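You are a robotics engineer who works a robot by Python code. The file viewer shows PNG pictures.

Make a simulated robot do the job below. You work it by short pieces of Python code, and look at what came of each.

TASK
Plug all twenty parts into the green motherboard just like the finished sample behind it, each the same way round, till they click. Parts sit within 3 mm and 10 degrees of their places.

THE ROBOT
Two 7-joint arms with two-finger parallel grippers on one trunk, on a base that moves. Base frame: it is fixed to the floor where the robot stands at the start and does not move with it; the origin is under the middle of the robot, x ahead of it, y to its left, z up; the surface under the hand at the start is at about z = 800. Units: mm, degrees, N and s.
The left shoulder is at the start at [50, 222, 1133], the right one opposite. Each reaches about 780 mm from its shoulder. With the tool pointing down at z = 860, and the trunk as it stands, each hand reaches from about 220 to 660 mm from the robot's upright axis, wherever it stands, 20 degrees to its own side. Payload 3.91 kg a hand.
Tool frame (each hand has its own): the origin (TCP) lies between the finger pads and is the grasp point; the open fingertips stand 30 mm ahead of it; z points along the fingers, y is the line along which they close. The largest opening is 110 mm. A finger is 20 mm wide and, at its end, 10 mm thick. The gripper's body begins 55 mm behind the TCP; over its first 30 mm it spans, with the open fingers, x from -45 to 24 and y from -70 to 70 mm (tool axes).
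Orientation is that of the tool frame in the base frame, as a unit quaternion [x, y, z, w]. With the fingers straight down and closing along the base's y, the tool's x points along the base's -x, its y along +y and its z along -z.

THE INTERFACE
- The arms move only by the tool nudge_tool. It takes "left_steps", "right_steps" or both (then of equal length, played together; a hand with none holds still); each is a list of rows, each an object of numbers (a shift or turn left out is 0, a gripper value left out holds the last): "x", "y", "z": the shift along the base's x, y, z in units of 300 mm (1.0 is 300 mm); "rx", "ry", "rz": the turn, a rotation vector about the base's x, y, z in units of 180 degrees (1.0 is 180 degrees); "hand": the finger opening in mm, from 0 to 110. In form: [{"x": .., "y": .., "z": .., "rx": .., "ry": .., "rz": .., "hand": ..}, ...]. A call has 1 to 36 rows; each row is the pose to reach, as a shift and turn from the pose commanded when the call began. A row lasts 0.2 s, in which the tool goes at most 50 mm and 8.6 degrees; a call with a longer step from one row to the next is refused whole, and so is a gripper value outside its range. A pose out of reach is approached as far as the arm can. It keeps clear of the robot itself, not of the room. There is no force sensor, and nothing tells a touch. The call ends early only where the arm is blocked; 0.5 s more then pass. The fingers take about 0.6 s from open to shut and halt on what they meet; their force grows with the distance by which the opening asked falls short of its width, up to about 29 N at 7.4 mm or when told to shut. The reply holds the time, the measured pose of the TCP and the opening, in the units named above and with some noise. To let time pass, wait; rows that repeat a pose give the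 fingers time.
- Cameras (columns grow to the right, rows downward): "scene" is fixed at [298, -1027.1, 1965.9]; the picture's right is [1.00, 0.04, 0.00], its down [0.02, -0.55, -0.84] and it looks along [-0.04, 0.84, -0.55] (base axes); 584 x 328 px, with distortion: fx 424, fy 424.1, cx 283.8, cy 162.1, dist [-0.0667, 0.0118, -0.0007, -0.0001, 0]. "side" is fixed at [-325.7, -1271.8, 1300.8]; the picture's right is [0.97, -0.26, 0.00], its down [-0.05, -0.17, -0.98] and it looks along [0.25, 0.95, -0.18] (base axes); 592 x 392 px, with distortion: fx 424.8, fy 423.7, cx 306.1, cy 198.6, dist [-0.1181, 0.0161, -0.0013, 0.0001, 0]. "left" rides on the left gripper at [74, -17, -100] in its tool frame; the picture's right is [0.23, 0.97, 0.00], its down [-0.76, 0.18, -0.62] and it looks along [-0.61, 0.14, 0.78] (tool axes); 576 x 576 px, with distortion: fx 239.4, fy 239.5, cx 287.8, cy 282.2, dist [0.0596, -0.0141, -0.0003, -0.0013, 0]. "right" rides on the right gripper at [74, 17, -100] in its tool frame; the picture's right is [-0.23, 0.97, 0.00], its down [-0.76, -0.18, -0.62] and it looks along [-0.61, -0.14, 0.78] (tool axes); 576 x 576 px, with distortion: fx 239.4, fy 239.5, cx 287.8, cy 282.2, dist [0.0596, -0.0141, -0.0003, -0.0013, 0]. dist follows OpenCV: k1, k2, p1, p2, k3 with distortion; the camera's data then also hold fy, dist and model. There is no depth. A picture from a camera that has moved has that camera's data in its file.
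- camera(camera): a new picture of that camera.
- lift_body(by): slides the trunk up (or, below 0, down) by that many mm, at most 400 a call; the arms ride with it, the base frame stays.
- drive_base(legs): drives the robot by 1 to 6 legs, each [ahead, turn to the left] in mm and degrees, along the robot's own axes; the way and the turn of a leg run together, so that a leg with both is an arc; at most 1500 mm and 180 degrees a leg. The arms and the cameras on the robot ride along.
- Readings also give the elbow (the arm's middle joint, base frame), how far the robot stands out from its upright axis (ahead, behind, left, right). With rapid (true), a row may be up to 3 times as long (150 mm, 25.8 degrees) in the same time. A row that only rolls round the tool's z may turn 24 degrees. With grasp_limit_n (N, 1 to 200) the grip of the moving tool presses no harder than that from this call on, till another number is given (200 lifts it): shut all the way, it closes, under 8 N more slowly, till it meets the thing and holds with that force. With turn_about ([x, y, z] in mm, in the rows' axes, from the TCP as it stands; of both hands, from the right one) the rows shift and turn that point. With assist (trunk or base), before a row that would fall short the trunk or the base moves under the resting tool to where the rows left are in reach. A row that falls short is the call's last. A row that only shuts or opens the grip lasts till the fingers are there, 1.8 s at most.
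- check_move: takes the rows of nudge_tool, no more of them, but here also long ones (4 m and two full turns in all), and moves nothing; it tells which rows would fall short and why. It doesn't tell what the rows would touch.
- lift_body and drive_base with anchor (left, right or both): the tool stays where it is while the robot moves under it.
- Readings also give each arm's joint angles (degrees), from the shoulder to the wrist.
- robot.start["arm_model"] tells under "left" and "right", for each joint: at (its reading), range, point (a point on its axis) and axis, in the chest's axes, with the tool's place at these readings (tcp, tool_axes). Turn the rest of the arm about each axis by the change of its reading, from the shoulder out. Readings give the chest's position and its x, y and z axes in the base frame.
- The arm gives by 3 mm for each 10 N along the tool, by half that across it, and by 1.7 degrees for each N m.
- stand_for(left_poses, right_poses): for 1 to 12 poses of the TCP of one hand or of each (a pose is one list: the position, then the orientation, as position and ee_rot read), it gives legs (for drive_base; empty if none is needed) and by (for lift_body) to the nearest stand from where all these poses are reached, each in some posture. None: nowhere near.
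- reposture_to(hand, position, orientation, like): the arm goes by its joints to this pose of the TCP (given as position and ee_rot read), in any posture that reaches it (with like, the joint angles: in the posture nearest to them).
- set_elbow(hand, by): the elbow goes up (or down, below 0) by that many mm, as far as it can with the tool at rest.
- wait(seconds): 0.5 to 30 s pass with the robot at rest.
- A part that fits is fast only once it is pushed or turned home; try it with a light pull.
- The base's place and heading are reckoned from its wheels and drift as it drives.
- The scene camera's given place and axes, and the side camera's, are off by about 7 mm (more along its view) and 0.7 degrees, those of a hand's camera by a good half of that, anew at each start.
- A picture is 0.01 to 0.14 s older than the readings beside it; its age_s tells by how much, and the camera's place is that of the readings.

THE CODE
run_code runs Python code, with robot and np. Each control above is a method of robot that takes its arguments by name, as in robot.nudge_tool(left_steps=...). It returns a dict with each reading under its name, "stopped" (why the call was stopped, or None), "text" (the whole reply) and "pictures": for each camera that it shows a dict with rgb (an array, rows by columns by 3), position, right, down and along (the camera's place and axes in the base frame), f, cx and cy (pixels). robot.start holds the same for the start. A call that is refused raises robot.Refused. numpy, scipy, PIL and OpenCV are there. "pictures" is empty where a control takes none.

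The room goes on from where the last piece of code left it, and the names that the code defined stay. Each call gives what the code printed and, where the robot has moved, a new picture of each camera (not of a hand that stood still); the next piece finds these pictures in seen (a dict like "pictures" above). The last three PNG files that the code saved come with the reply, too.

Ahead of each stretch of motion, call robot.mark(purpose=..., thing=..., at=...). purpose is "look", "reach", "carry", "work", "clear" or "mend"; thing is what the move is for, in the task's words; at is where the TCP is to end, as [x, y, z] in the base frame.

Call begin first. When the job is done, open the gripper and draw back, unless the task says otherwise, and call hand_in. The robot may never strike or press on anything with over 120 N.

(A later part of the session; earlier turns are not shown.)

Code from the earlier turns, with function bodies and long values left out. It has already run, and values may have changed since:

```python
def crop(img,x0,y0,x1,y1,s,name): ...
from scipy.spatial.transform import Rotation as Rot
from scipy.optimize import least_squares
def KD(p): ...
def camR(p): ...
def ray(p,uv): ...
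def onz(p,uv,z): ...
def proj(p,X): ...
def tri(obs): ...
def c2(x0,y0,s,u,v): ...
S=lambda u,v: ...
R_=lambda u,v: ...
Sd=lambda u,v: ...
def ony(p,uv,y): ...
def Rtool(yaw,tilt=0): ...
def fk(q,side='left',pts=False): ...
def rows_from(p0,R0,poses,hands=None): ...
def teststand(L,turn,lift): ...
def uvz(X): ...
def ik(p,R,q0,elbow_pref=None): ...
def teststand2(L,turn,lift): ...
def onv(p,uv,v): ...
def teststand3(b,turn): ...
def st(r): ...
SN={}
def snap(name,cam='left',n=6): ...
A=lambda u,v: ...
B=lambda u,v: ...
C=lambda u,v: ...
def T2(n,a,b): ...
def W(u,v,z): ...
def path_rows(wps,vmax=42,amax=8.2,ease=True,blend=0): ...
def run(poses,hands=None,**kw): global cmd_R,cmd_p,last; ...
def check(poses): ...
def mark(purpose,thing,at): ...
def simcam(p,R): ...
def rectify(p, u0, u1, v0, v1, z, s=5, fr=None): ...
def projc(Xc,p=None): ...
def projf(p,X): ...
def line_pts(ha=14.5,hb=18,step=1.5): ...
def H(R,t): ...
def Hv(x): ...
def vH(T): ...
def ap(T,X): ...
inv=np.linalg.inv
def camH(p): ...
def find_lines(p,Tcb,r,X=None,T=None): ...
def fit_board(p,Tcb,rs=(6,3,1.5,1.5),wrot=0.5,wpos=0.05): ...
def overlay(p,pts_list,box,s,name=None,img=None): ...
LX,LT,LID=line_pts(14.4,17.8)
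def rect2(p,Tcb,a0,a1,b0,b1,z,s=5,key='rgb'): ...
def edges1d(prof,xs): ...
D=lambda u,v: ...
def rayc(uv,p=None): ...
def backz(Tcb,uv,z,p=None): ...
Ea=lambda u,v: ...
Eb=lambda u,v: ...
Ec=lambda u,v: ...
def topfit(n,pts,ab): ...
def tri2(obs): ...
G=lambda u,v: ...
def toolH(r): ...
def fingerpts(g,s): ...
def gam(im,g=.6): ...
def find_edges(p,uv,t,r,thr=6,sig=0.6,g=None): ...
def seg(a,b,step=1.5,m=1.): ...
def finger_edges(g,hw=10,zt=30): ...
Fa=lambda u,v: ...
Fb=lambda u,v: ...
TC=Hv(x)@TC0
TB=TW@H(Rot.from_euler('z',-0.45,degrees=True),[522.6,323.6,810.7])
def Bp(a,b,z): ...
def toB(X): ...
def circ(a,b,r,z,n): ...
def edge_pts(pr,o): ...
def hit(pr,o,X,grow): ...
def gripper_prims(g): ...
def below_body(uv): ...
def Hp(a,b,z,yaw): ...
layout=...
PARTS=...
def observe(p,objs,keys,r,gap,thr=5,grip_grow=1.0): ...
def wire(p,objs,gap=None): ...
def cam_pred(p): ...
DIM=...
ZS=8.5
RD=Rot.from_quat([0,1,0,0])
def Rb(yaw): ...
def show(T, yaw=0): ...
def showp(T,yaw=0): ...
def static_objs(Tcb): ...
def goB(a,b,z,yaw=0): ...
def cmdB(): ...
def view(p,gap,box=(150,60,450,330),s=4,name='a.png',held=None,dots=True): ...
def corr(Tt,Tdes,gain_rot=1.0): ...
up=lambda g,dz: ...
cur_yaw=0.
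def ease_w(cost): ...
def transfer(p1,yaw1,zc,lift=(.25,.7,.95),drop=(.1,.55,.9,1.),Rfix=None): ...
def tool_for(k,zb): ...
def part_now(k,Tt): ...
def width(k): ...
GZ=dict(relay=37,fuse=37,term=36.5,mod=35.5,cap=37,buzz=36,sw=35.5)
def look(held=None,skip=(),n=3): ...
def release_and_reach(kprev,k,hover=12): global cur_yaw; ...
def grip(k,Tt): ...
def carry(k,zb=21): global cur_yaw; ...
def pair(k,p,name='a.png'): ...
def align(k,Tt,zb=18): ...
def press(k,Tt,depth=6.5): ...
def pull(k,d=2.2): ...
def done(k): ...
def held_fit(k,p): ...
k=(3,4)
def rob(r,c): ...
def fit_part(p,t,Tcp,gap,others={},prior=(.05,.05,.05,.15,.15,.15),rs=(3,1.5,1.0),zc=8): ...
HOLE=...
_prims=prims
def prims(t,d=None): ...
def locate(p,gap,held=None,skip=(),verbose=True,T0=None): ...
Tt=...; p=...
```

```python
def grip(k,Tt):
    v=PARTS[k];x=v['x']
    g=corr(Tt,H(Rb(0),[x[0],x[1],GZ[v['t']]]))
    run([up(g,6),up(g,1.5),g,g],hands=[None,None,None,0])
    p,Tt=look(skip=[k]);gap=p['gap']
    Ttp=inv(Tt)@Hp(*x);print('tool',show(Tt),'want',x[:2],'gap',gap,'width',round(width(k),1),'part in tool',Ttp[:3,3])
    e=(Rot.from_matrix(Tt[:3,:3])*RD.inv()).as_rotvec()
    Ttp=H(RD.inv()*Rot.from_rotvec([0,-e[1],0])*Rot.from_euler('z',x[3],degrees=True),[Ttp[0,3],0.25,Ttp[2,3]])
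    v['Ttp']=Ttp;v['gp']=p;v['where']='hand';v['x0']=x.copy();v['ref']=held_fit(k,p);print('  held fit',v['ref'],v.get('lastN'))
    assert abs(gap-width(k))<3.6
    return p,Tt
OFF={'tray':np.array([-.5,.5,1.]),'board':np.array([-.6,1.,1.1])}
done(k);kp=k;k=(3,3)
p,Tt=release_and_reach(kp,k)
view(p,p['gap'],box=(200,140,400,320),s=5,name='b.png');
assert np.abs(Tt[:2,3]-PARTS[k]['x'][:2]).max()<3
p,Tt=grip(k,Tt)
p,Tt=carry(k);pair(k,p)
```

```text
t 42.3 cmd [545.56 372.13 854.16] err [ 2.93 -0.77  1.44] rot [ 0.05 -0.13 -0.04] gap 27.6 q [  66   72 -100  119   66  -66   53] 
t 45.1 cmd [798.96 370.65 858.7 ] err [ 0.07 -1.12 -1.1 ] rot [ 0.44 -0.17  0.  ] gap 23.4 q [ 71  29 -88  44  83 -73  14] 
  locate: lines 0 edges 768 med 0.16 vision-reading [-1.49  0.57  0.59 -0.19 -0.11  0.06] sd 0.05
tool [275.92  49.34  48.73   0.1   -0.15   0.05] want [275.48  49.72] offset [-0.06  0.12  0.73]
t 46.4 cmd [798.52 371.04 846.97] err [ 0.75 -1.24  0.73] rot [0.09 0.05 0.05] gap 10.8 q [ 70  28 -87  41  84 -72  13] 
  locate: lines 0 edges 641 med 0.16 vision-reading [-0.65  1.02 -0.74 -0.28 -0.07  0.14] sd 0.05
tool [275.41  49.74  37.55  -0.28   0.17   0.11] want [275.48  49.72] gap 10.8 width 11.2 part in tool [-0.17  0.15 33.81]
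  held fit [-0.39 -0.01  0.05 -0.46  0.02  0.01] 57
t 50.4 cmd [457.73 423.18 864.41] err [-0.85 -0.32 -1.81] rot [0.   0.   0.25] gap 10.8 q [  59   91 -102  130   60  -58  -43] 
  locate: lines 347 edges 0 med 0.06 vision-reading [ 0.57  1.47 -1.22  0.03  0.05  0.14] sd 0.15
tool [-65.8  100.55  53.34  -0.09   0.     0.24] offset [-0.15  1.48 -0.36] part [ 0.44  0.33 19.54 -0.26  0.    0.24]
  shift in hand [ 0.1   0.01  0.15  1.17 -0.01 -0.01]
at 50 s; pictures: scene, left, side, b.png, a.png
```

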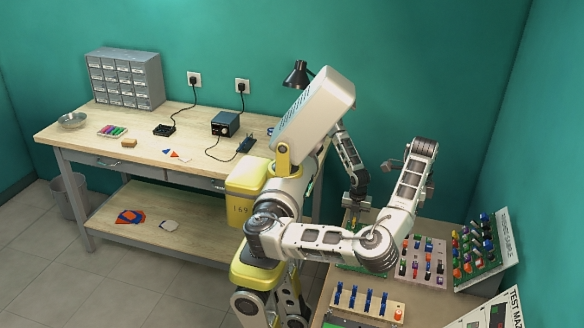

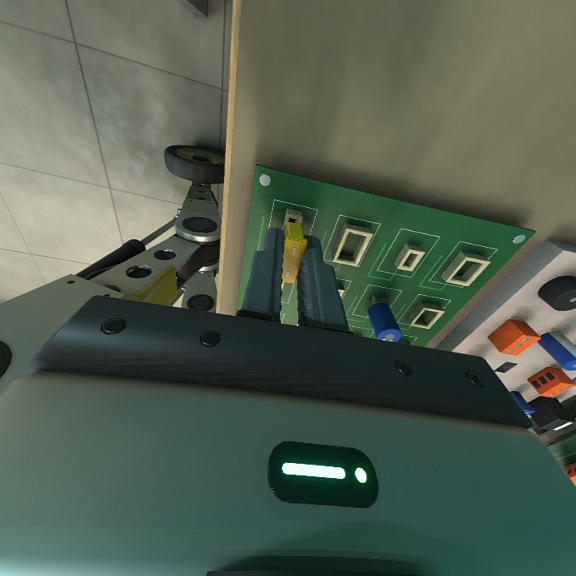

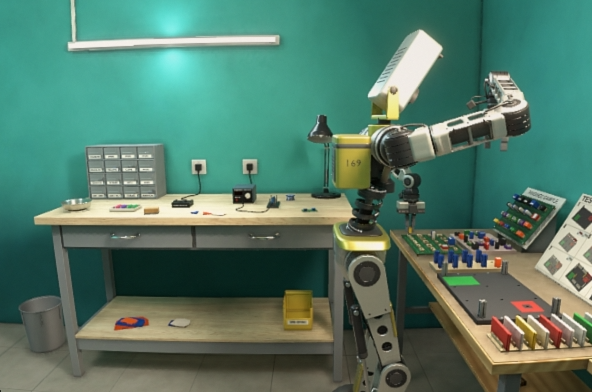

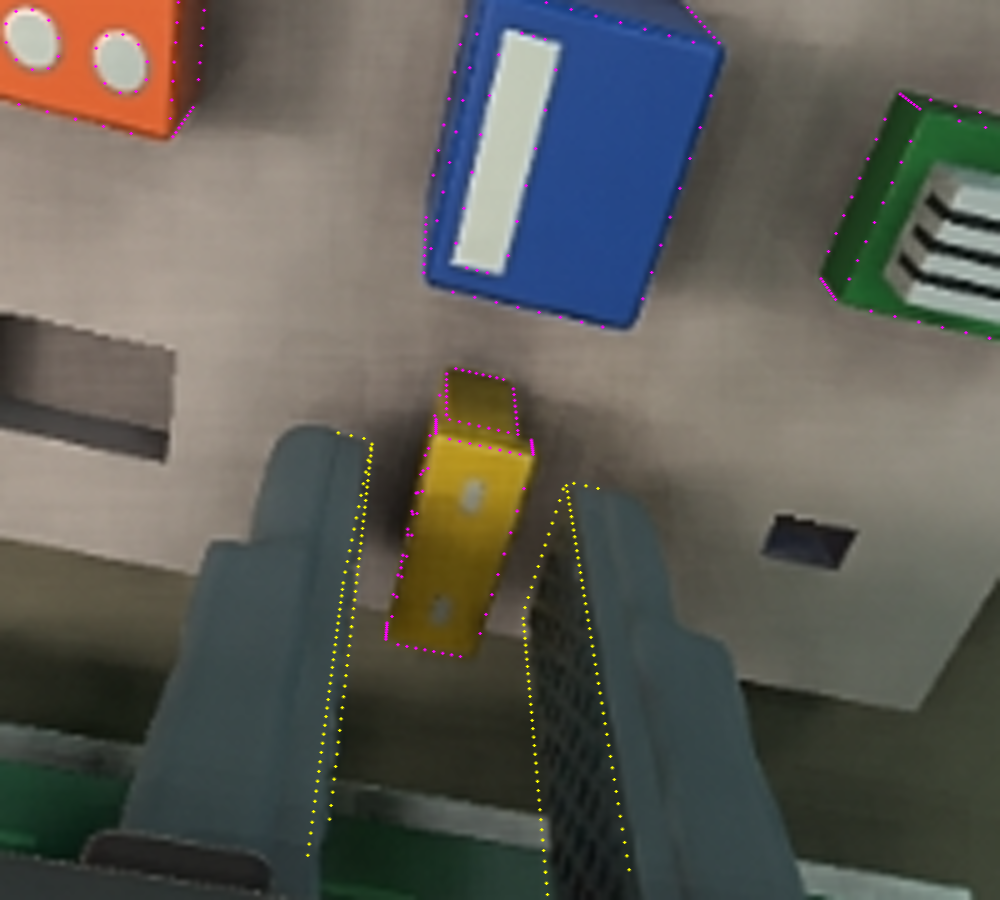

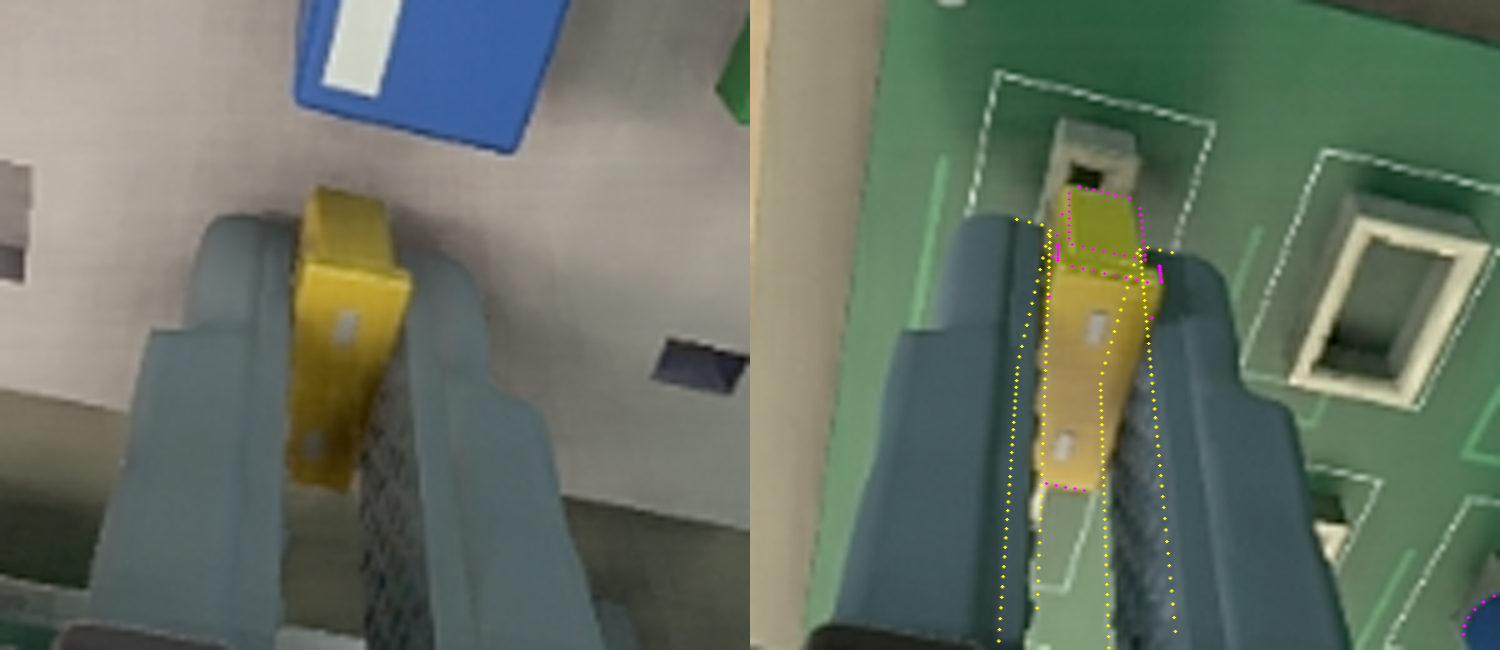

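```python
def centre_ref(k):
    v=PARTS[k];d=v['Ttp'][:3,:3]@v['ref'][:3];v['Ttp'][1,3]+=.7*d[1];v['ref']=held_fit(k,v['gp']);print('  y in tool',v['Ttp'][1,3].round(2))
centre_ref(k);print(part_now(k,Tt))
p,Tt=press(k,Tt);pair(k,p)
if PARTS[k]['zp']<9.2: p,Tt=pull(k)
```

```text
y in tool -0.03
[ 0.17  0.33 19.54 -0.26  0.    0.24]
t 51.9 cmd [457.56 422.7  846.87] err [-0.86 -1.12  4.13] rot [ 0.07  0.03 -0.17] gap 10.8 q [  58   89 -103  128   58  -57  -42] 
  locate: lines 296 edges 0 med 0.06 vision-reading [ 0.85  2.89 -0.59 -0.01  0.04  0.09] sd 0.15
pressed: part [ 0.52  0.15  8.27  0.18  0.23 -0.33] give [0.5  1.53 5.91]
  shift in hand [-0.05  0.01  0.12  1.35  0.01 -0.  ]
t 52.6 cmd [457.56 422.7  855.57] err [-0.86 -1.12 -4.37] rot [ 0.07  0.03 -0.17] gap 10.8 q [  58   90 -102  129   58  -57  -42] 
  locate: lines 297 edges 0 med 0.06 vision-reading [ 0.83  2.94 -0.65 -0.02  0.03  0.09] sd 0.15
pulled: part [ 0.47  0.17  8.49  0.12  0.24 -0.3 ] rose 0.22 give [ 0.46  1.58 -2.58]
at 53 s; pictures: scene, left, side, a.png
```

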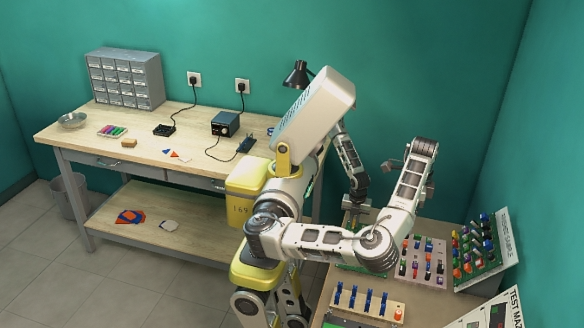

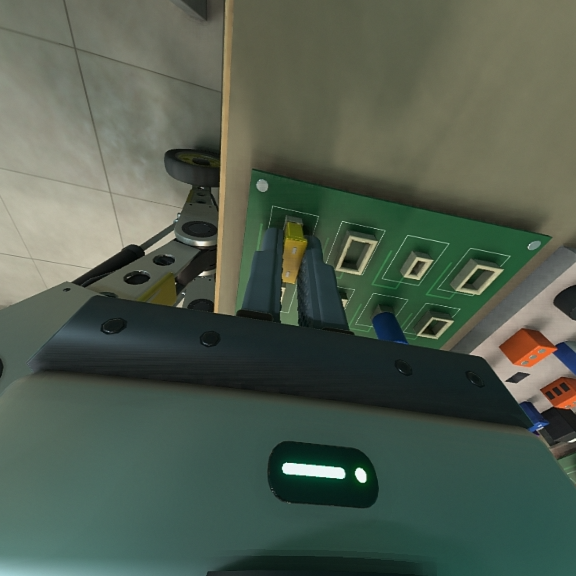

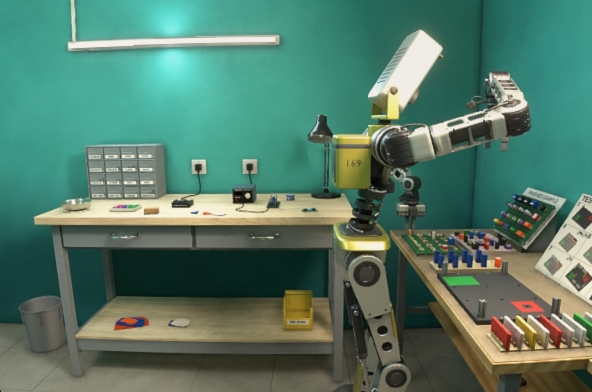

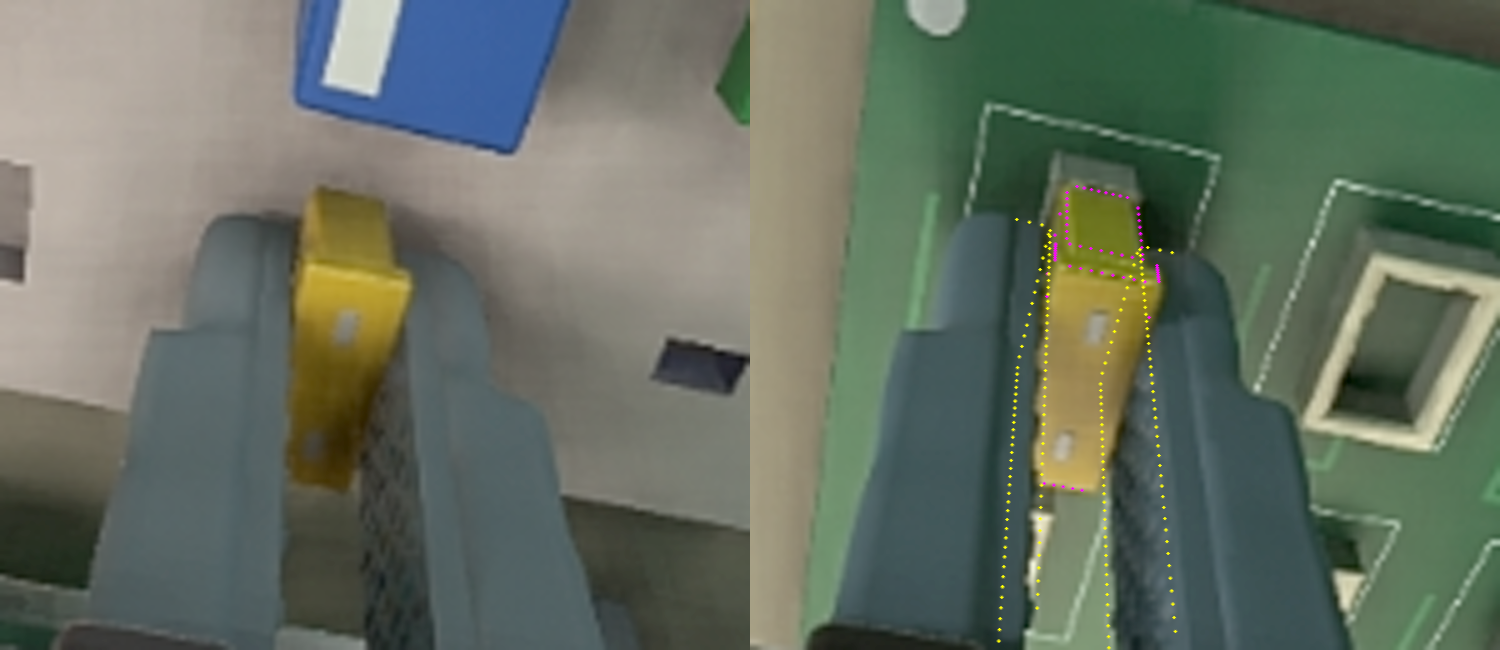

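```python
_transfer=transfer
def transfer(p1,yaw1,zc,**kw):
    e0=np.degrees((Rot.from_matrix(cmdB()[:3,:3])*Rb(cur_yaw).inv()).as_rotvec());d=yaw1-(cur_yaw+e0[2]);Rfix=None
    if abs(d)>179.6: Rfix=np.radians([0,0,np.sign(d)*179.6-d])
    return _transfer(p1,yaw1,zc,Rfix=Rfix,**kw)
def fetch(kn):
    global k,p,Tt
    v=PARTS[k];assert v['zf']<9.2 and v['rose']<.5
    done(k);kp=k;k=kn;print('====',k,PARTS[k]['name'],'->',PARTS[k]['dest'])
    p,Tt=release_and_reach(kp,k)
    assert np.abs(Tt[:2,3]-PARTS[k]['x'][:2]).max()<3.5
    p,Tt=grip(k,Tt);centre_ref(k)
    p,Tt=carry(k);pair(k,p)
def plug():
    global p,Tt
    pn=part_now(k,Tt)
    if np.abs(pn[:2]).max()>1.3: p,Tt=align(k,Tt)
    p,Tt=press(k,Tt);pair(k,p,'b.png')
    if PARTS[k]['zp']<9.2: p,Tt=pull(k)
fetch((3,1))
```

```text
==== (3, 1) black relay -> (3, 3)
t 53.2 cmd [457.56 422.7  855.57] err [ 1.29 -0.26 -2.07] rot [ 0.07  0.03 -0.17] gap 21.1 q [  58   90 -102  129   58  -58  -42] 
t 57.1 cmd [798.24 270.9  858.7 ] err [-0.83 -0.94 -0.8 ] rot [ 0.23 -0.03 -0.22] gap 36.7 q [ 71  21 -89  48  81 -74  27] 
  locate: lines 0 edges 694 med 0.15 vision-reading [-1.36  0.73 -0.05 -0.19  0.04  0.08] sd 0.06
tool [275.34 -49.8   48.92  -0.01   0.03  -0.14] want [275.54 -50.04] offset [-0.71  0.74  0.92]
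t 58.5 cmd [798.44 270.65 846.78] err [ 0.54  0.02 -0.78] rot [0.11 0.02 0.11] gap 25.0 q [ 70  20 -89  45  80 -73  26] 
  locate: lines 0 edges 563 med 0.14 vision-reading [-0.67 -0.36 -0.1  -0.21  0.11  0.09] sd 0.06
tool [276.39 -49.98  36.29  -0.05   0.     0.38] want [275.54 -50.04] gap 25.0 width 25.3 part in tool [ 0.84 -0.03 32.55]
  held fit [-0.    0.21  0.31  0.03  0.13  0.01] 48
  y in tool 0.1
t 64.8 cmd [588.74 372.18 863.15] err [ 0.87  0.72 -1.55] rot [-0.11  0.01  0.16] gap 25.0 q [  72   66 -103  110   72  -65 -131] 
  locate: lines 425 edges 263 med 0.11 vision-reading [ 3.21  0.33  0.4   0.07 -0.02 -0.03] sd 0.03
tool [67.77 49.73 52.6  -0.03 -0.06  0.69] offset [2.02 0.63 0.15] part [ 2.65 -0.38 20.05 -0.03 -0.05  0.69]
  shift in hand [-0.    0.19  0.01 -0.02 -0.88  0.01]
at 65 s; pictures: scene, left, side, a.png
```

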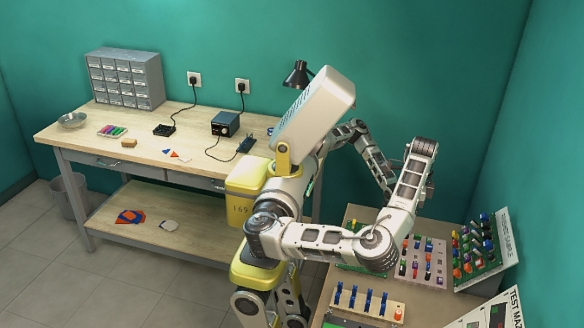

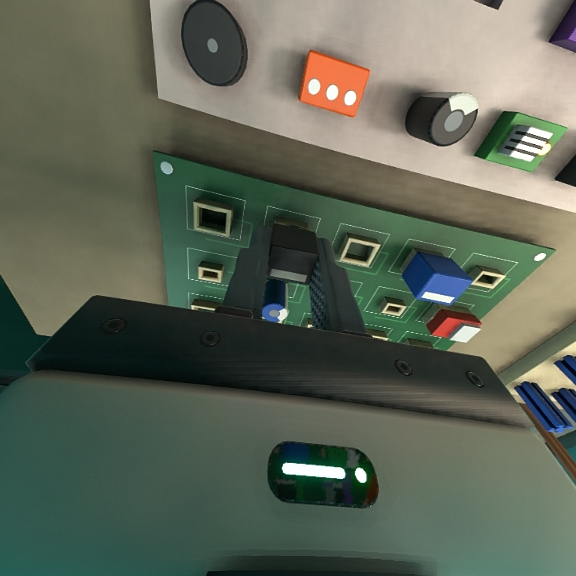

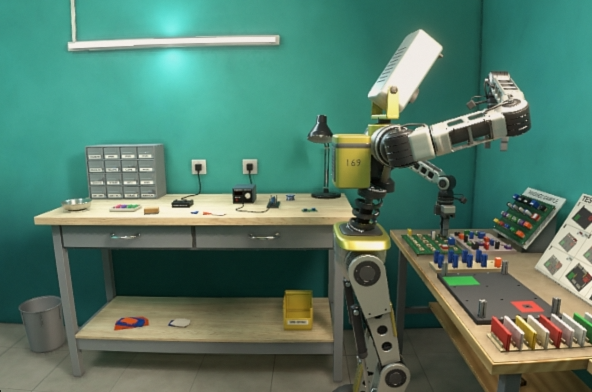

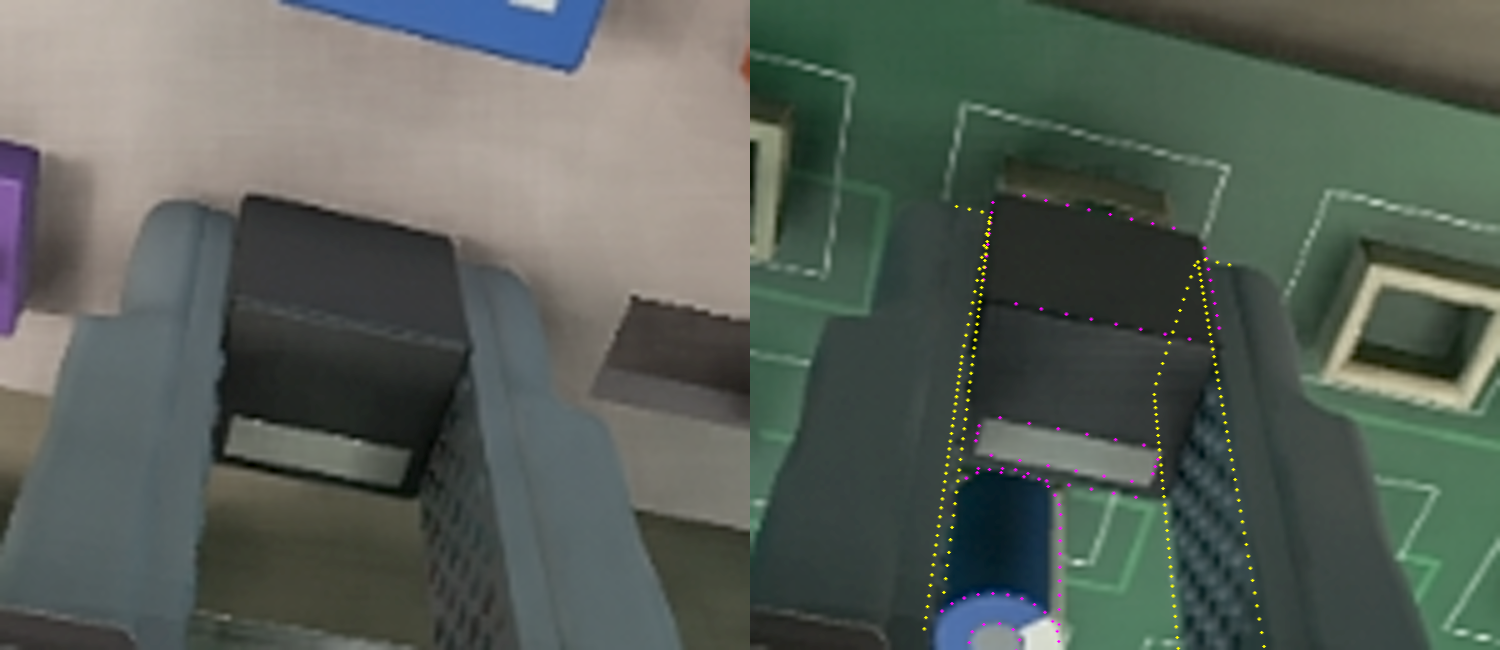

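```python
OFFY={0:np.array([-.5,1.1,1.0]),-90:np.array([0,1.5,0.2]),-180:np.array([1.9,.6,.4])}
def carry(k,zb=20.5):
    global cur_yaw
    v=PARTS[k];yaw=-layout[k[0]][k[1]][2];Td=tool_for(k,zb)
    ps=transfer(Td[:3,3]-OFFY[yaw],yaw,84)
    c=check(ps)
    if 'every row' not in c: print(c);raise RuntimeError
    mark('carry',v['name'],ap(TB,tool_for(k,ZS)[:3,3]))
    run(ps);cur_yaw=float(yaw)
    p,Tt=look(held=k);print('tool',show(Tt,yaw),'offset',Tt[:3,3]-cmdB()[:3,3],'part',part_now(k,Tt))
    h=held_fit(k,p)
    if h is not None and v['ref'] is not None: print('  shift in hand',h-v['ref'])
    return p,Tt
plug()
```

```text
t 65.2 cmd [586.13 372.58 861.11] err [ 0.1  -0.96 -1.51] rot [-0.16 -0.03  0.17] gap 25.0 q [  72   66 -103  110   71  -65 -132] 
  locate: lines 442 edges 241 med 0.1 vision-reading [ 1.68  1.71  1.15  0.14 -0.08  0.08] sd 0.03
offset [ 1.94  1.83 -0.31] part [-0.07  1.18 17.54 -0.03 -0.01  0.16]
t 66.5 cmd [586.19 371.38 845.57] err [-0.31  0.77  5.13] rot [-0.21 -0.14 -0.14] gap 25.0 q [  70   66 -103  109   70  -64 -132] 
  locate: lines 425 edges 217 med 0.11 vision-reading [ 2.22  0.07 -0.55  0.12 -0.15  0.16] sd 0.03
pressed: part [ 0.14  0.09  8.59  0.01 -0.18 -0.41] give [1.98 1.92 6.28]
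  shift in hand [-0.    0.2  -0.   -0.01 -0.79  0.  ]
t 67.1 cmd [586.19 371.38 854.27] err [-0.24  0.89 -3.47] rot [-0.19 -0.03 -0.14] gap 25.0 q [  70   66 -103  110   70  -64 -132] 
  locate: lines 426 edges 214 med 0.11 vision-reading [1.95 0.71 0.23 0.15 0.01 0.01] sd 0.03
pulled: part [ 0.14  0.1   8.63 -0.03  0.02 -0.42] rose 0.04 give [ 2.09  1.95 -2.38]
at 67 s; pictures: scene, left, side, b.png
```

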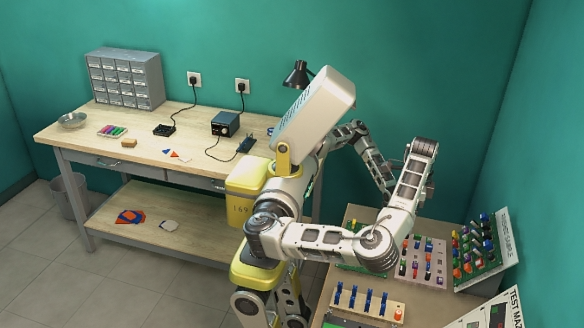

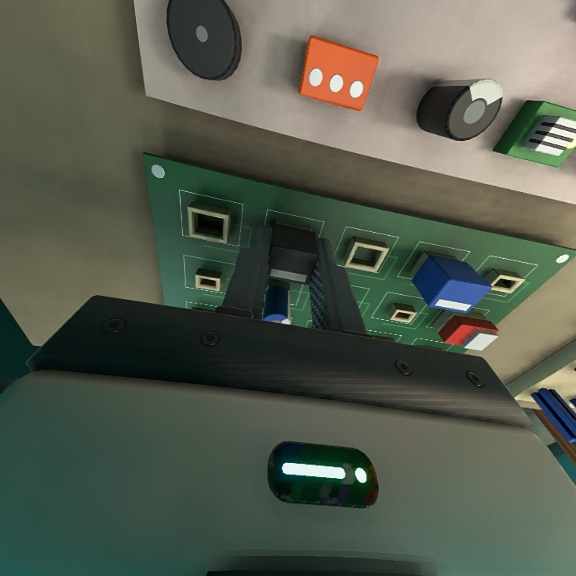

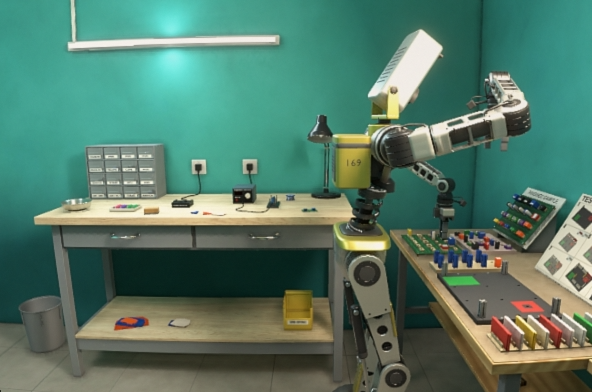

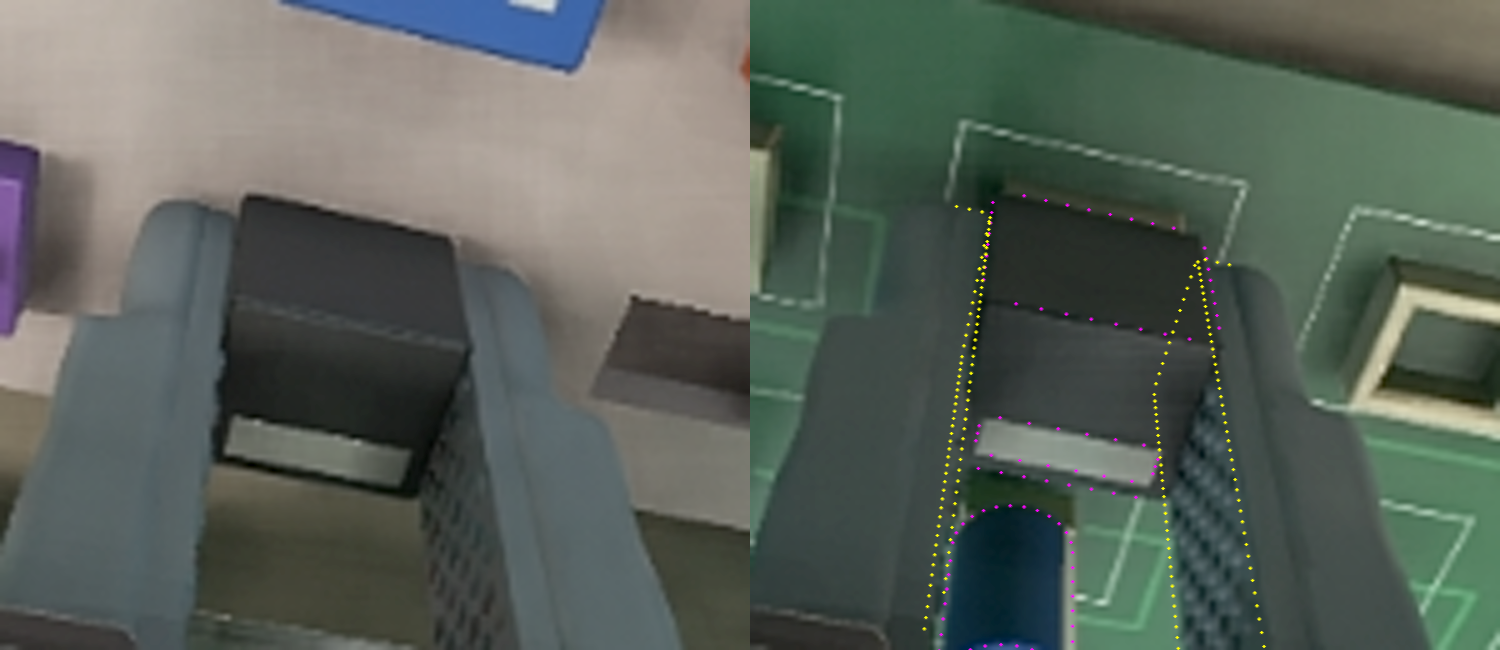

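```python
OFFY[-180]=np.array([1.9,1.4,.1])
fetch((3,0))
```

```text
==== (3, 0) purple module -> (1, 1)
t 67.8 cmd [586.19 371.38 854.27] err [ 1.66  0.35 -0.87] rot [-0.31 -0.01 -0.14] gap 35.1 q [  71   66 -103  110   71  -64 -132] 
t 73.8 cmd [797.88 221.02 857.2 ] err [-0.61  0.76  0.3 ] rot [ 0.14  0.21 -0.08] gap 39.8 q [ 71  15 -88  46  78 -75  30] 
  locate: lines 0 edges 551 med 0.13 vision-reading [-0.26  1.07 -0.25 -0.16  0.09  0.18] sd 0.09
tool [275.06 -98.4   46.75   0.01   0.2   -0.69] want [275.57 -99.92] offset [-1.01  2.02  0.25]
t 75.2 cmd [798.38 219.5  845.95] err [-0.07  2.25 -0.55] rot [-0.21 -0.12  0.27] gap 27.1 q [ 70  14 -88  44  78 -73  30] 
  locate: lines 0 edges 445 med 0.13 vision-reading [ 0.66  0.79 -0.29 -0.15  0.07  0.14] sd 0.09
tool [276.   -99.54  35.18  -0.27  -0.39   0.33] want [275.57 -99.92] gap 27.1 width 27.9 part in tool [ 0.65 -0.23 31.43]
  held fit [ 0.    0.08 -0.18 -0.01  0.83 -0.02] 45
  y in tool 0.19
t 81.3 cmd [497.87 272.59 862.54] err [ 1.23  0.99 -0.14] rot [-0.11  0.01 -0.02] gap 27.1 q [  73   58 -113  130   57  -69  -99] 
  locate: lines 811 edges 0 med 0.08 vision-reading [ 2.2  -0.26  0.64  0.13  0.08  0.06] sd 0.03
tool [-22.05 -49.51  53.     0.06   0.03   0.45] offset [2.28 1.7  1.16] part [ 0.59  0.33 21.57  0.06 -0.36  0.45]
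  shift in hand [-0.   -0.02  0.08 -0.   -0.96 -0.01]
at 81 s; pictures: scene, left, side, a.png
```

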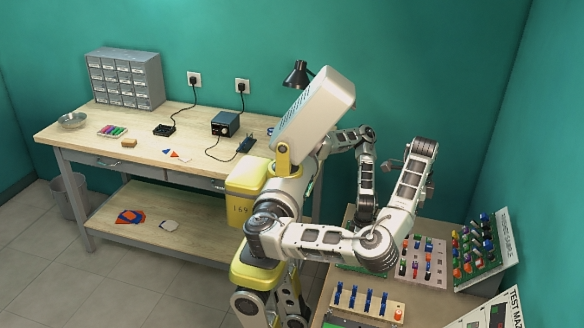

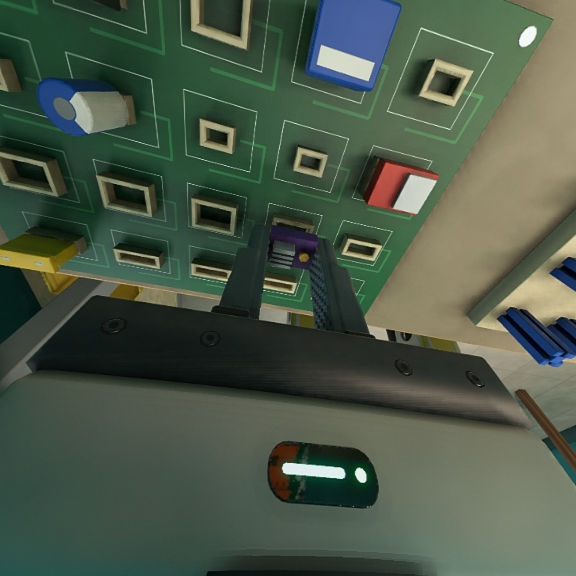

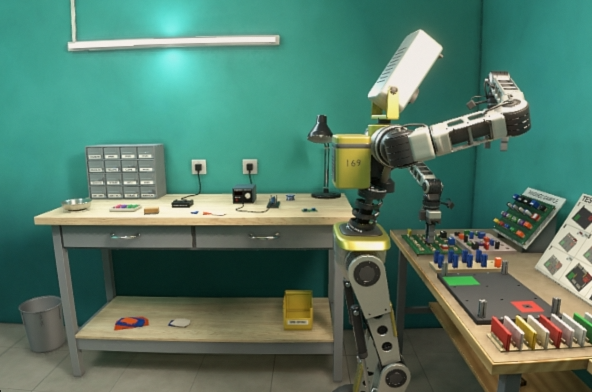

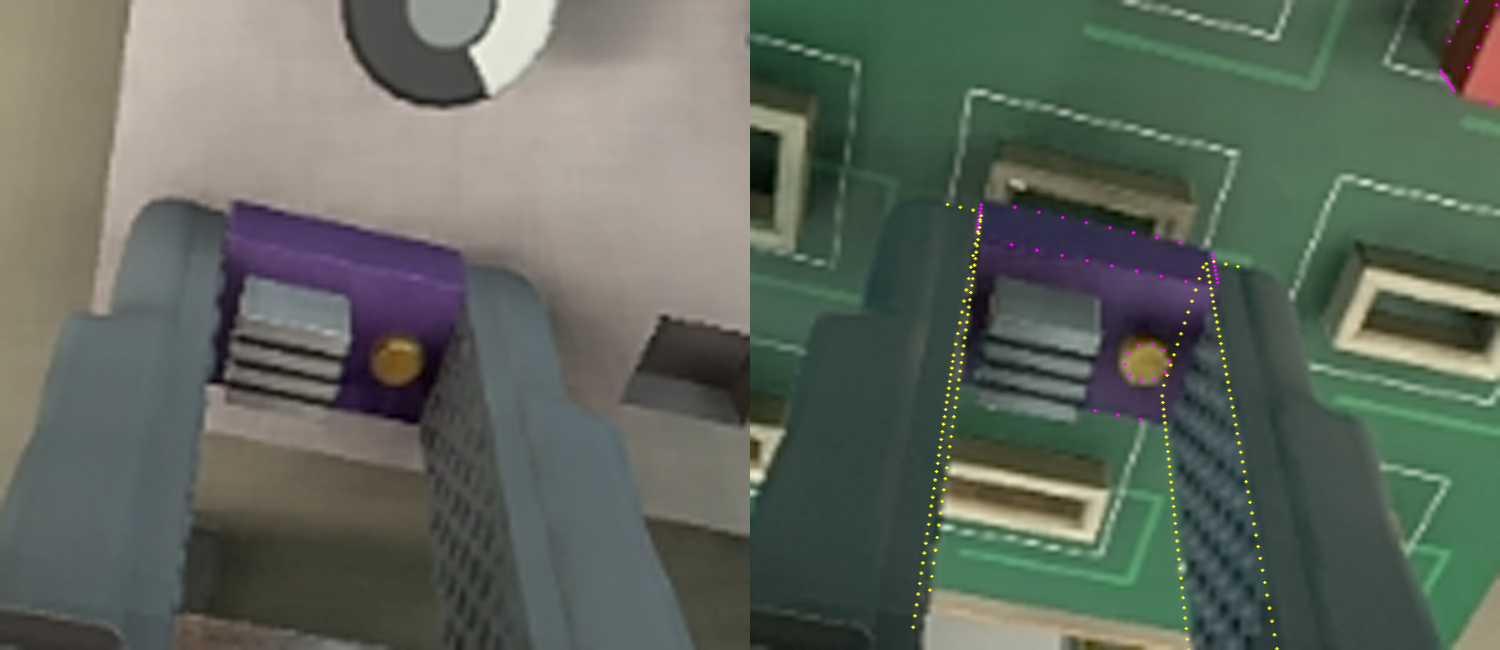

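```python
plug()
fetch((2,4))
```

```text
t 82.8 cmd [497.48 272.29 842.97] err [0.94 1.52 6.33] rot [ 0.22 -0.17  0.09] gap 27.1 q [  72   56 -114  128   56  -68 -100] 
  locate: lines 788 edges 0 med 0.08 vision-reading [ 2.2  -0.58  0.19  0.14  0.03  0.14] sd 0.03
pressed: part [ 0.25  0.11  8.81  0.32 -0.05 -0.02] give [2.5  1.63 7.98]
  shift in hand [ 0.    0.14  0.21  0.   -1.05 -0.  ]
t 83.4 cmd [497.48 272.29 851.67] err [ 0.94  1.52 -2.37] rot [ 0.02  0.09 -0.03] gap 27.1 q [  72   56 -114  128   56  -68 -100] 
  locate: lines 789 edges 0 med 0.08 vision-reading [ 1.34  0.85  0.24  0.12 -0.04  0.13] sd 0.03
pulled: part [ 0.25  0.12  8.83  0.26  0.08 -0.02] rose 0.01 give [ 2.58  1.68 -0.71]
==== (2, 4) green module -> (1, 3)
t 84.0 cmd [497.48 272.29 851.67] err [ 0.96 -0.95 -0.67] rot [ 0.02  0.09 -0.03] gap 39.8 q [  72   56 -114  128   56  -68 -100] 
t 90.1 cmd [755.42 420.89 857.2 ] err [-1.34  0.64  0.7 ] rot [-0.21  0.14  0.03] gap 39.8 q [ 72  44 -93  60  86 -70  16] 
  locate: lines 0 edges 633 med 0.14 vision-reading [-0.4  -0.25  0.16 -0.24  0.12  0.1 ] sd 0.07
tool [230.91 100.51  47.87  -0.38   0.09  -0.4 ] want [231.55  99.62] offset [-1.14  1.39  1.37]
t 91.4 cmd [756.05 420.   844.83] err [0.67 0.47 0.27] rot [-0.19 -0.42 -0.04] gap 27.1 q [ 71  42 -94  58  86 -68  16] 
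  locate: lines 0 edges 524 med 0.13 vision-reading [-0.36  0.17 -1.03 -0.13  0.03  0.1 ] sd 0.06
tool [231.84  98.75  35.47   0.15  -0.29   0.05] want [231.55  99.62] gap 27.1 width 27.9 part in tool [ 0.45  0.78 31.73]
  held fit [ 0.   -0.41  0.08  0.    0.86  0.01] 26
  y in tool 0.54
t 97.6 cmd [498.8  372.93 862.84] err [-0.4  -1.19  0.46] rot [ 0.1  -0.13  0.15] gap 27.1 q [  70   78 -109  128   60  -64 -122] 
  locate: lines 866 edges 0 med 0.07 vision-reading [ 2.53 -0.29 -0.48  0.1  -0.02  0.07] sd 0.03
tool [-22.73  49.4   53.96   0.24  -0.03   0.47] offset [1.46 0.26 1.83] part [-0.26 -1.   22.23  0.25 -0.33  0.47]
  shift in hand [ 0.    0.46  0.24 -0.01 -1.26 -0.02]
at 98 s; pictures: scene, left, side, b.png, a.png
```

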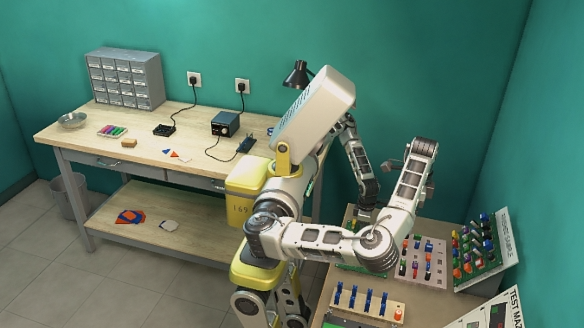

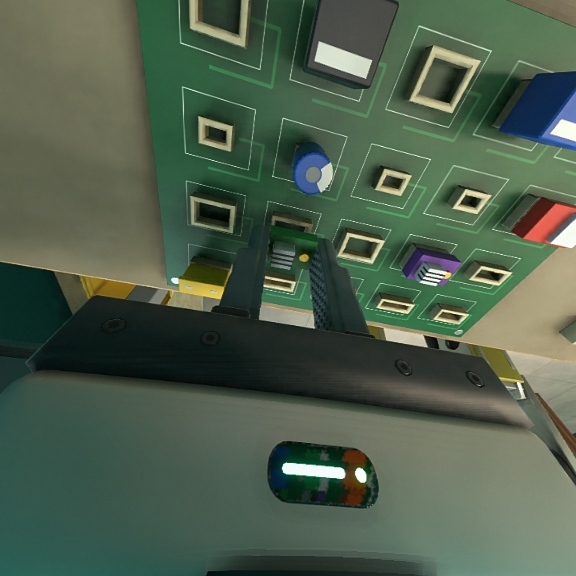

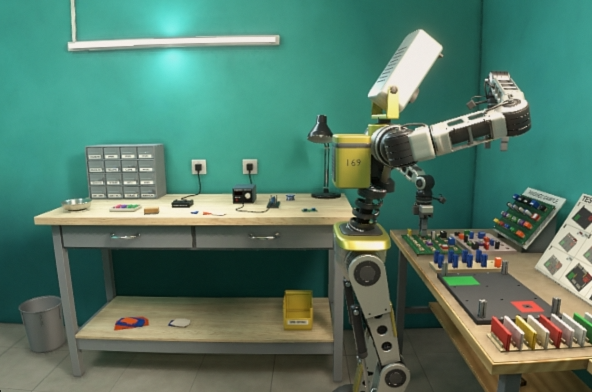

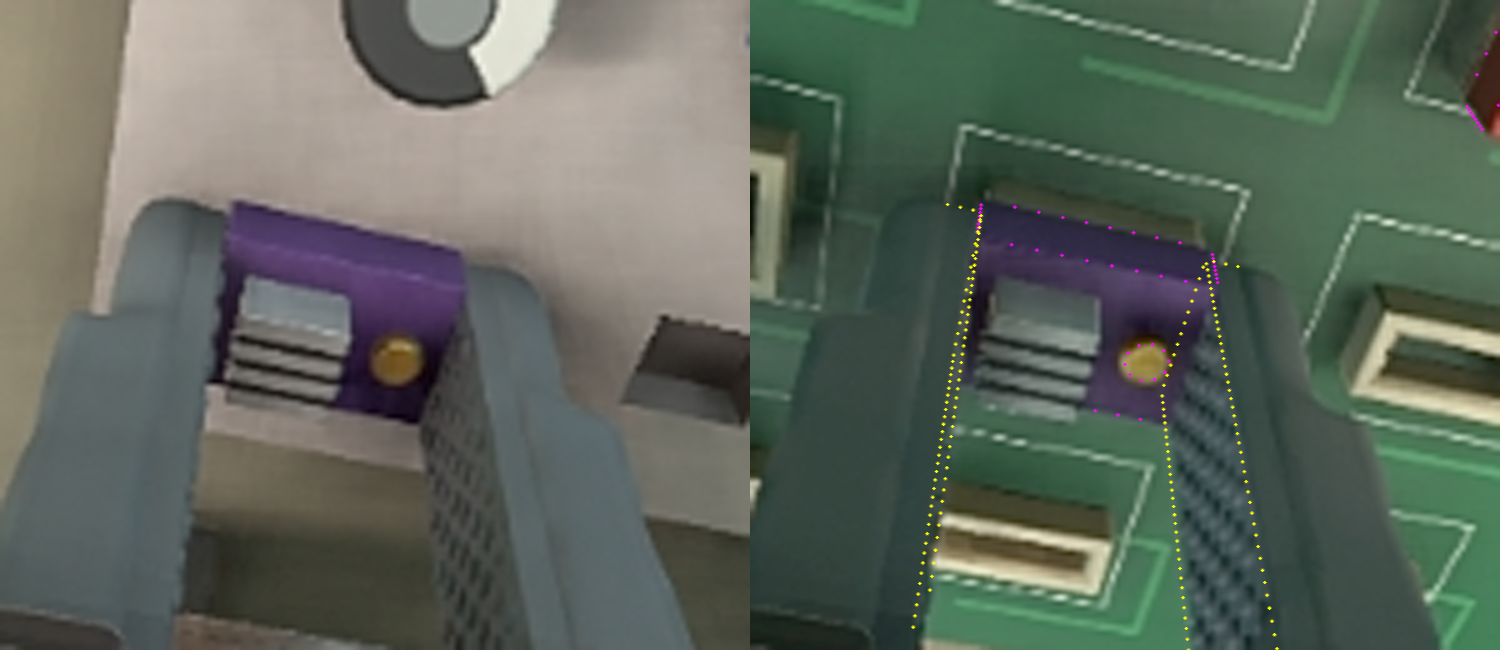

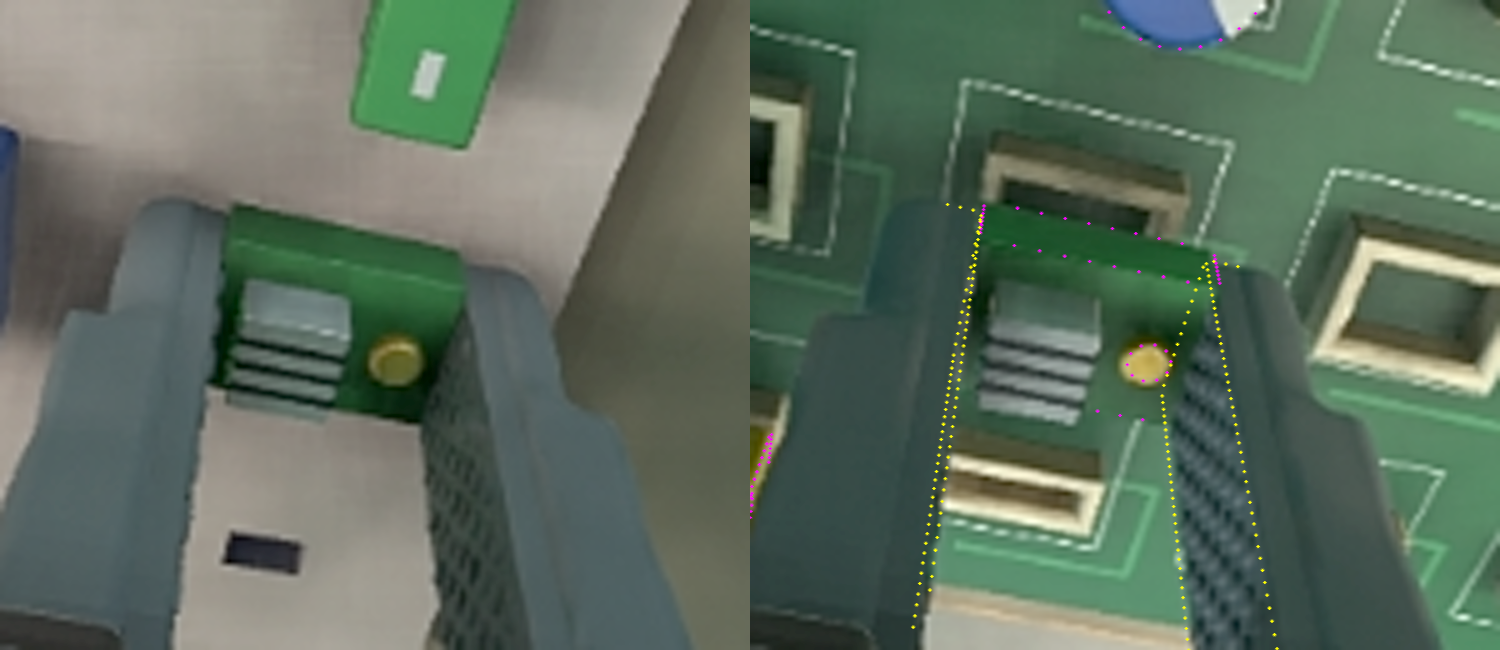

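```python
def centre_ref(k):
    v=PARTS[k];v['Ttp'][1,3]=.2;v['ref']=held_fit(k,v['gp'])
centre_ref(k)
plug()
fetch((2,3))
```

```text
t 99.1 cmd [499.25 373.72 842.61] err [-0.92 -1.29  7.39] rot [-0.05 -0.12 -0.08] gap 27.1 q [  68   76 -110  125   60  -61 -123] 
  locate: lines 859 edges 0 med 0.07 vision-reading [ 2.59 -0.06  0.12  0.08  0.07  0.02] sd 0.03
pressed: part [ 0.19  0.1   8.41 -0.09 -0.16 -0.16] give [1.56 0.41 8.24]
  shift in hand [ 0.    0.48  0.3  -0.   -1.   -0.01]
t 100.0 cmd [499.25 373.72 851.31] err [-0.04  0.08 -0.61] rot [-0.03 -0.01 -0.08] gap 27.1 q [  68   77 -109  126   60  -62 -123] 
  locate: lines 864 edges 0 med 0.08 vision-reading [ 3.26  0.72 -0.02  0.13  0.06  0.01] sd 0.03
pulled: part [-0.07  0.43 10.32 -0.22 -0.03 -0.16] rose 1.9 give [1.38 0.82 1.44]
Traceback (most recent call last):
  File "code48", line 6, in <module>
    fetch((2,3))
    ~~~~~^^^^^^^
  File "code44", line 9, in fetch
    v=PARTS[k];assert v['zf']<9.2 and v['rose']<.5
                      ^^^^^^^^^^^^^^^^^^^^^^^^^^^^
AssertionError
at 100 s; pictures: scene, left, side, b.png
```

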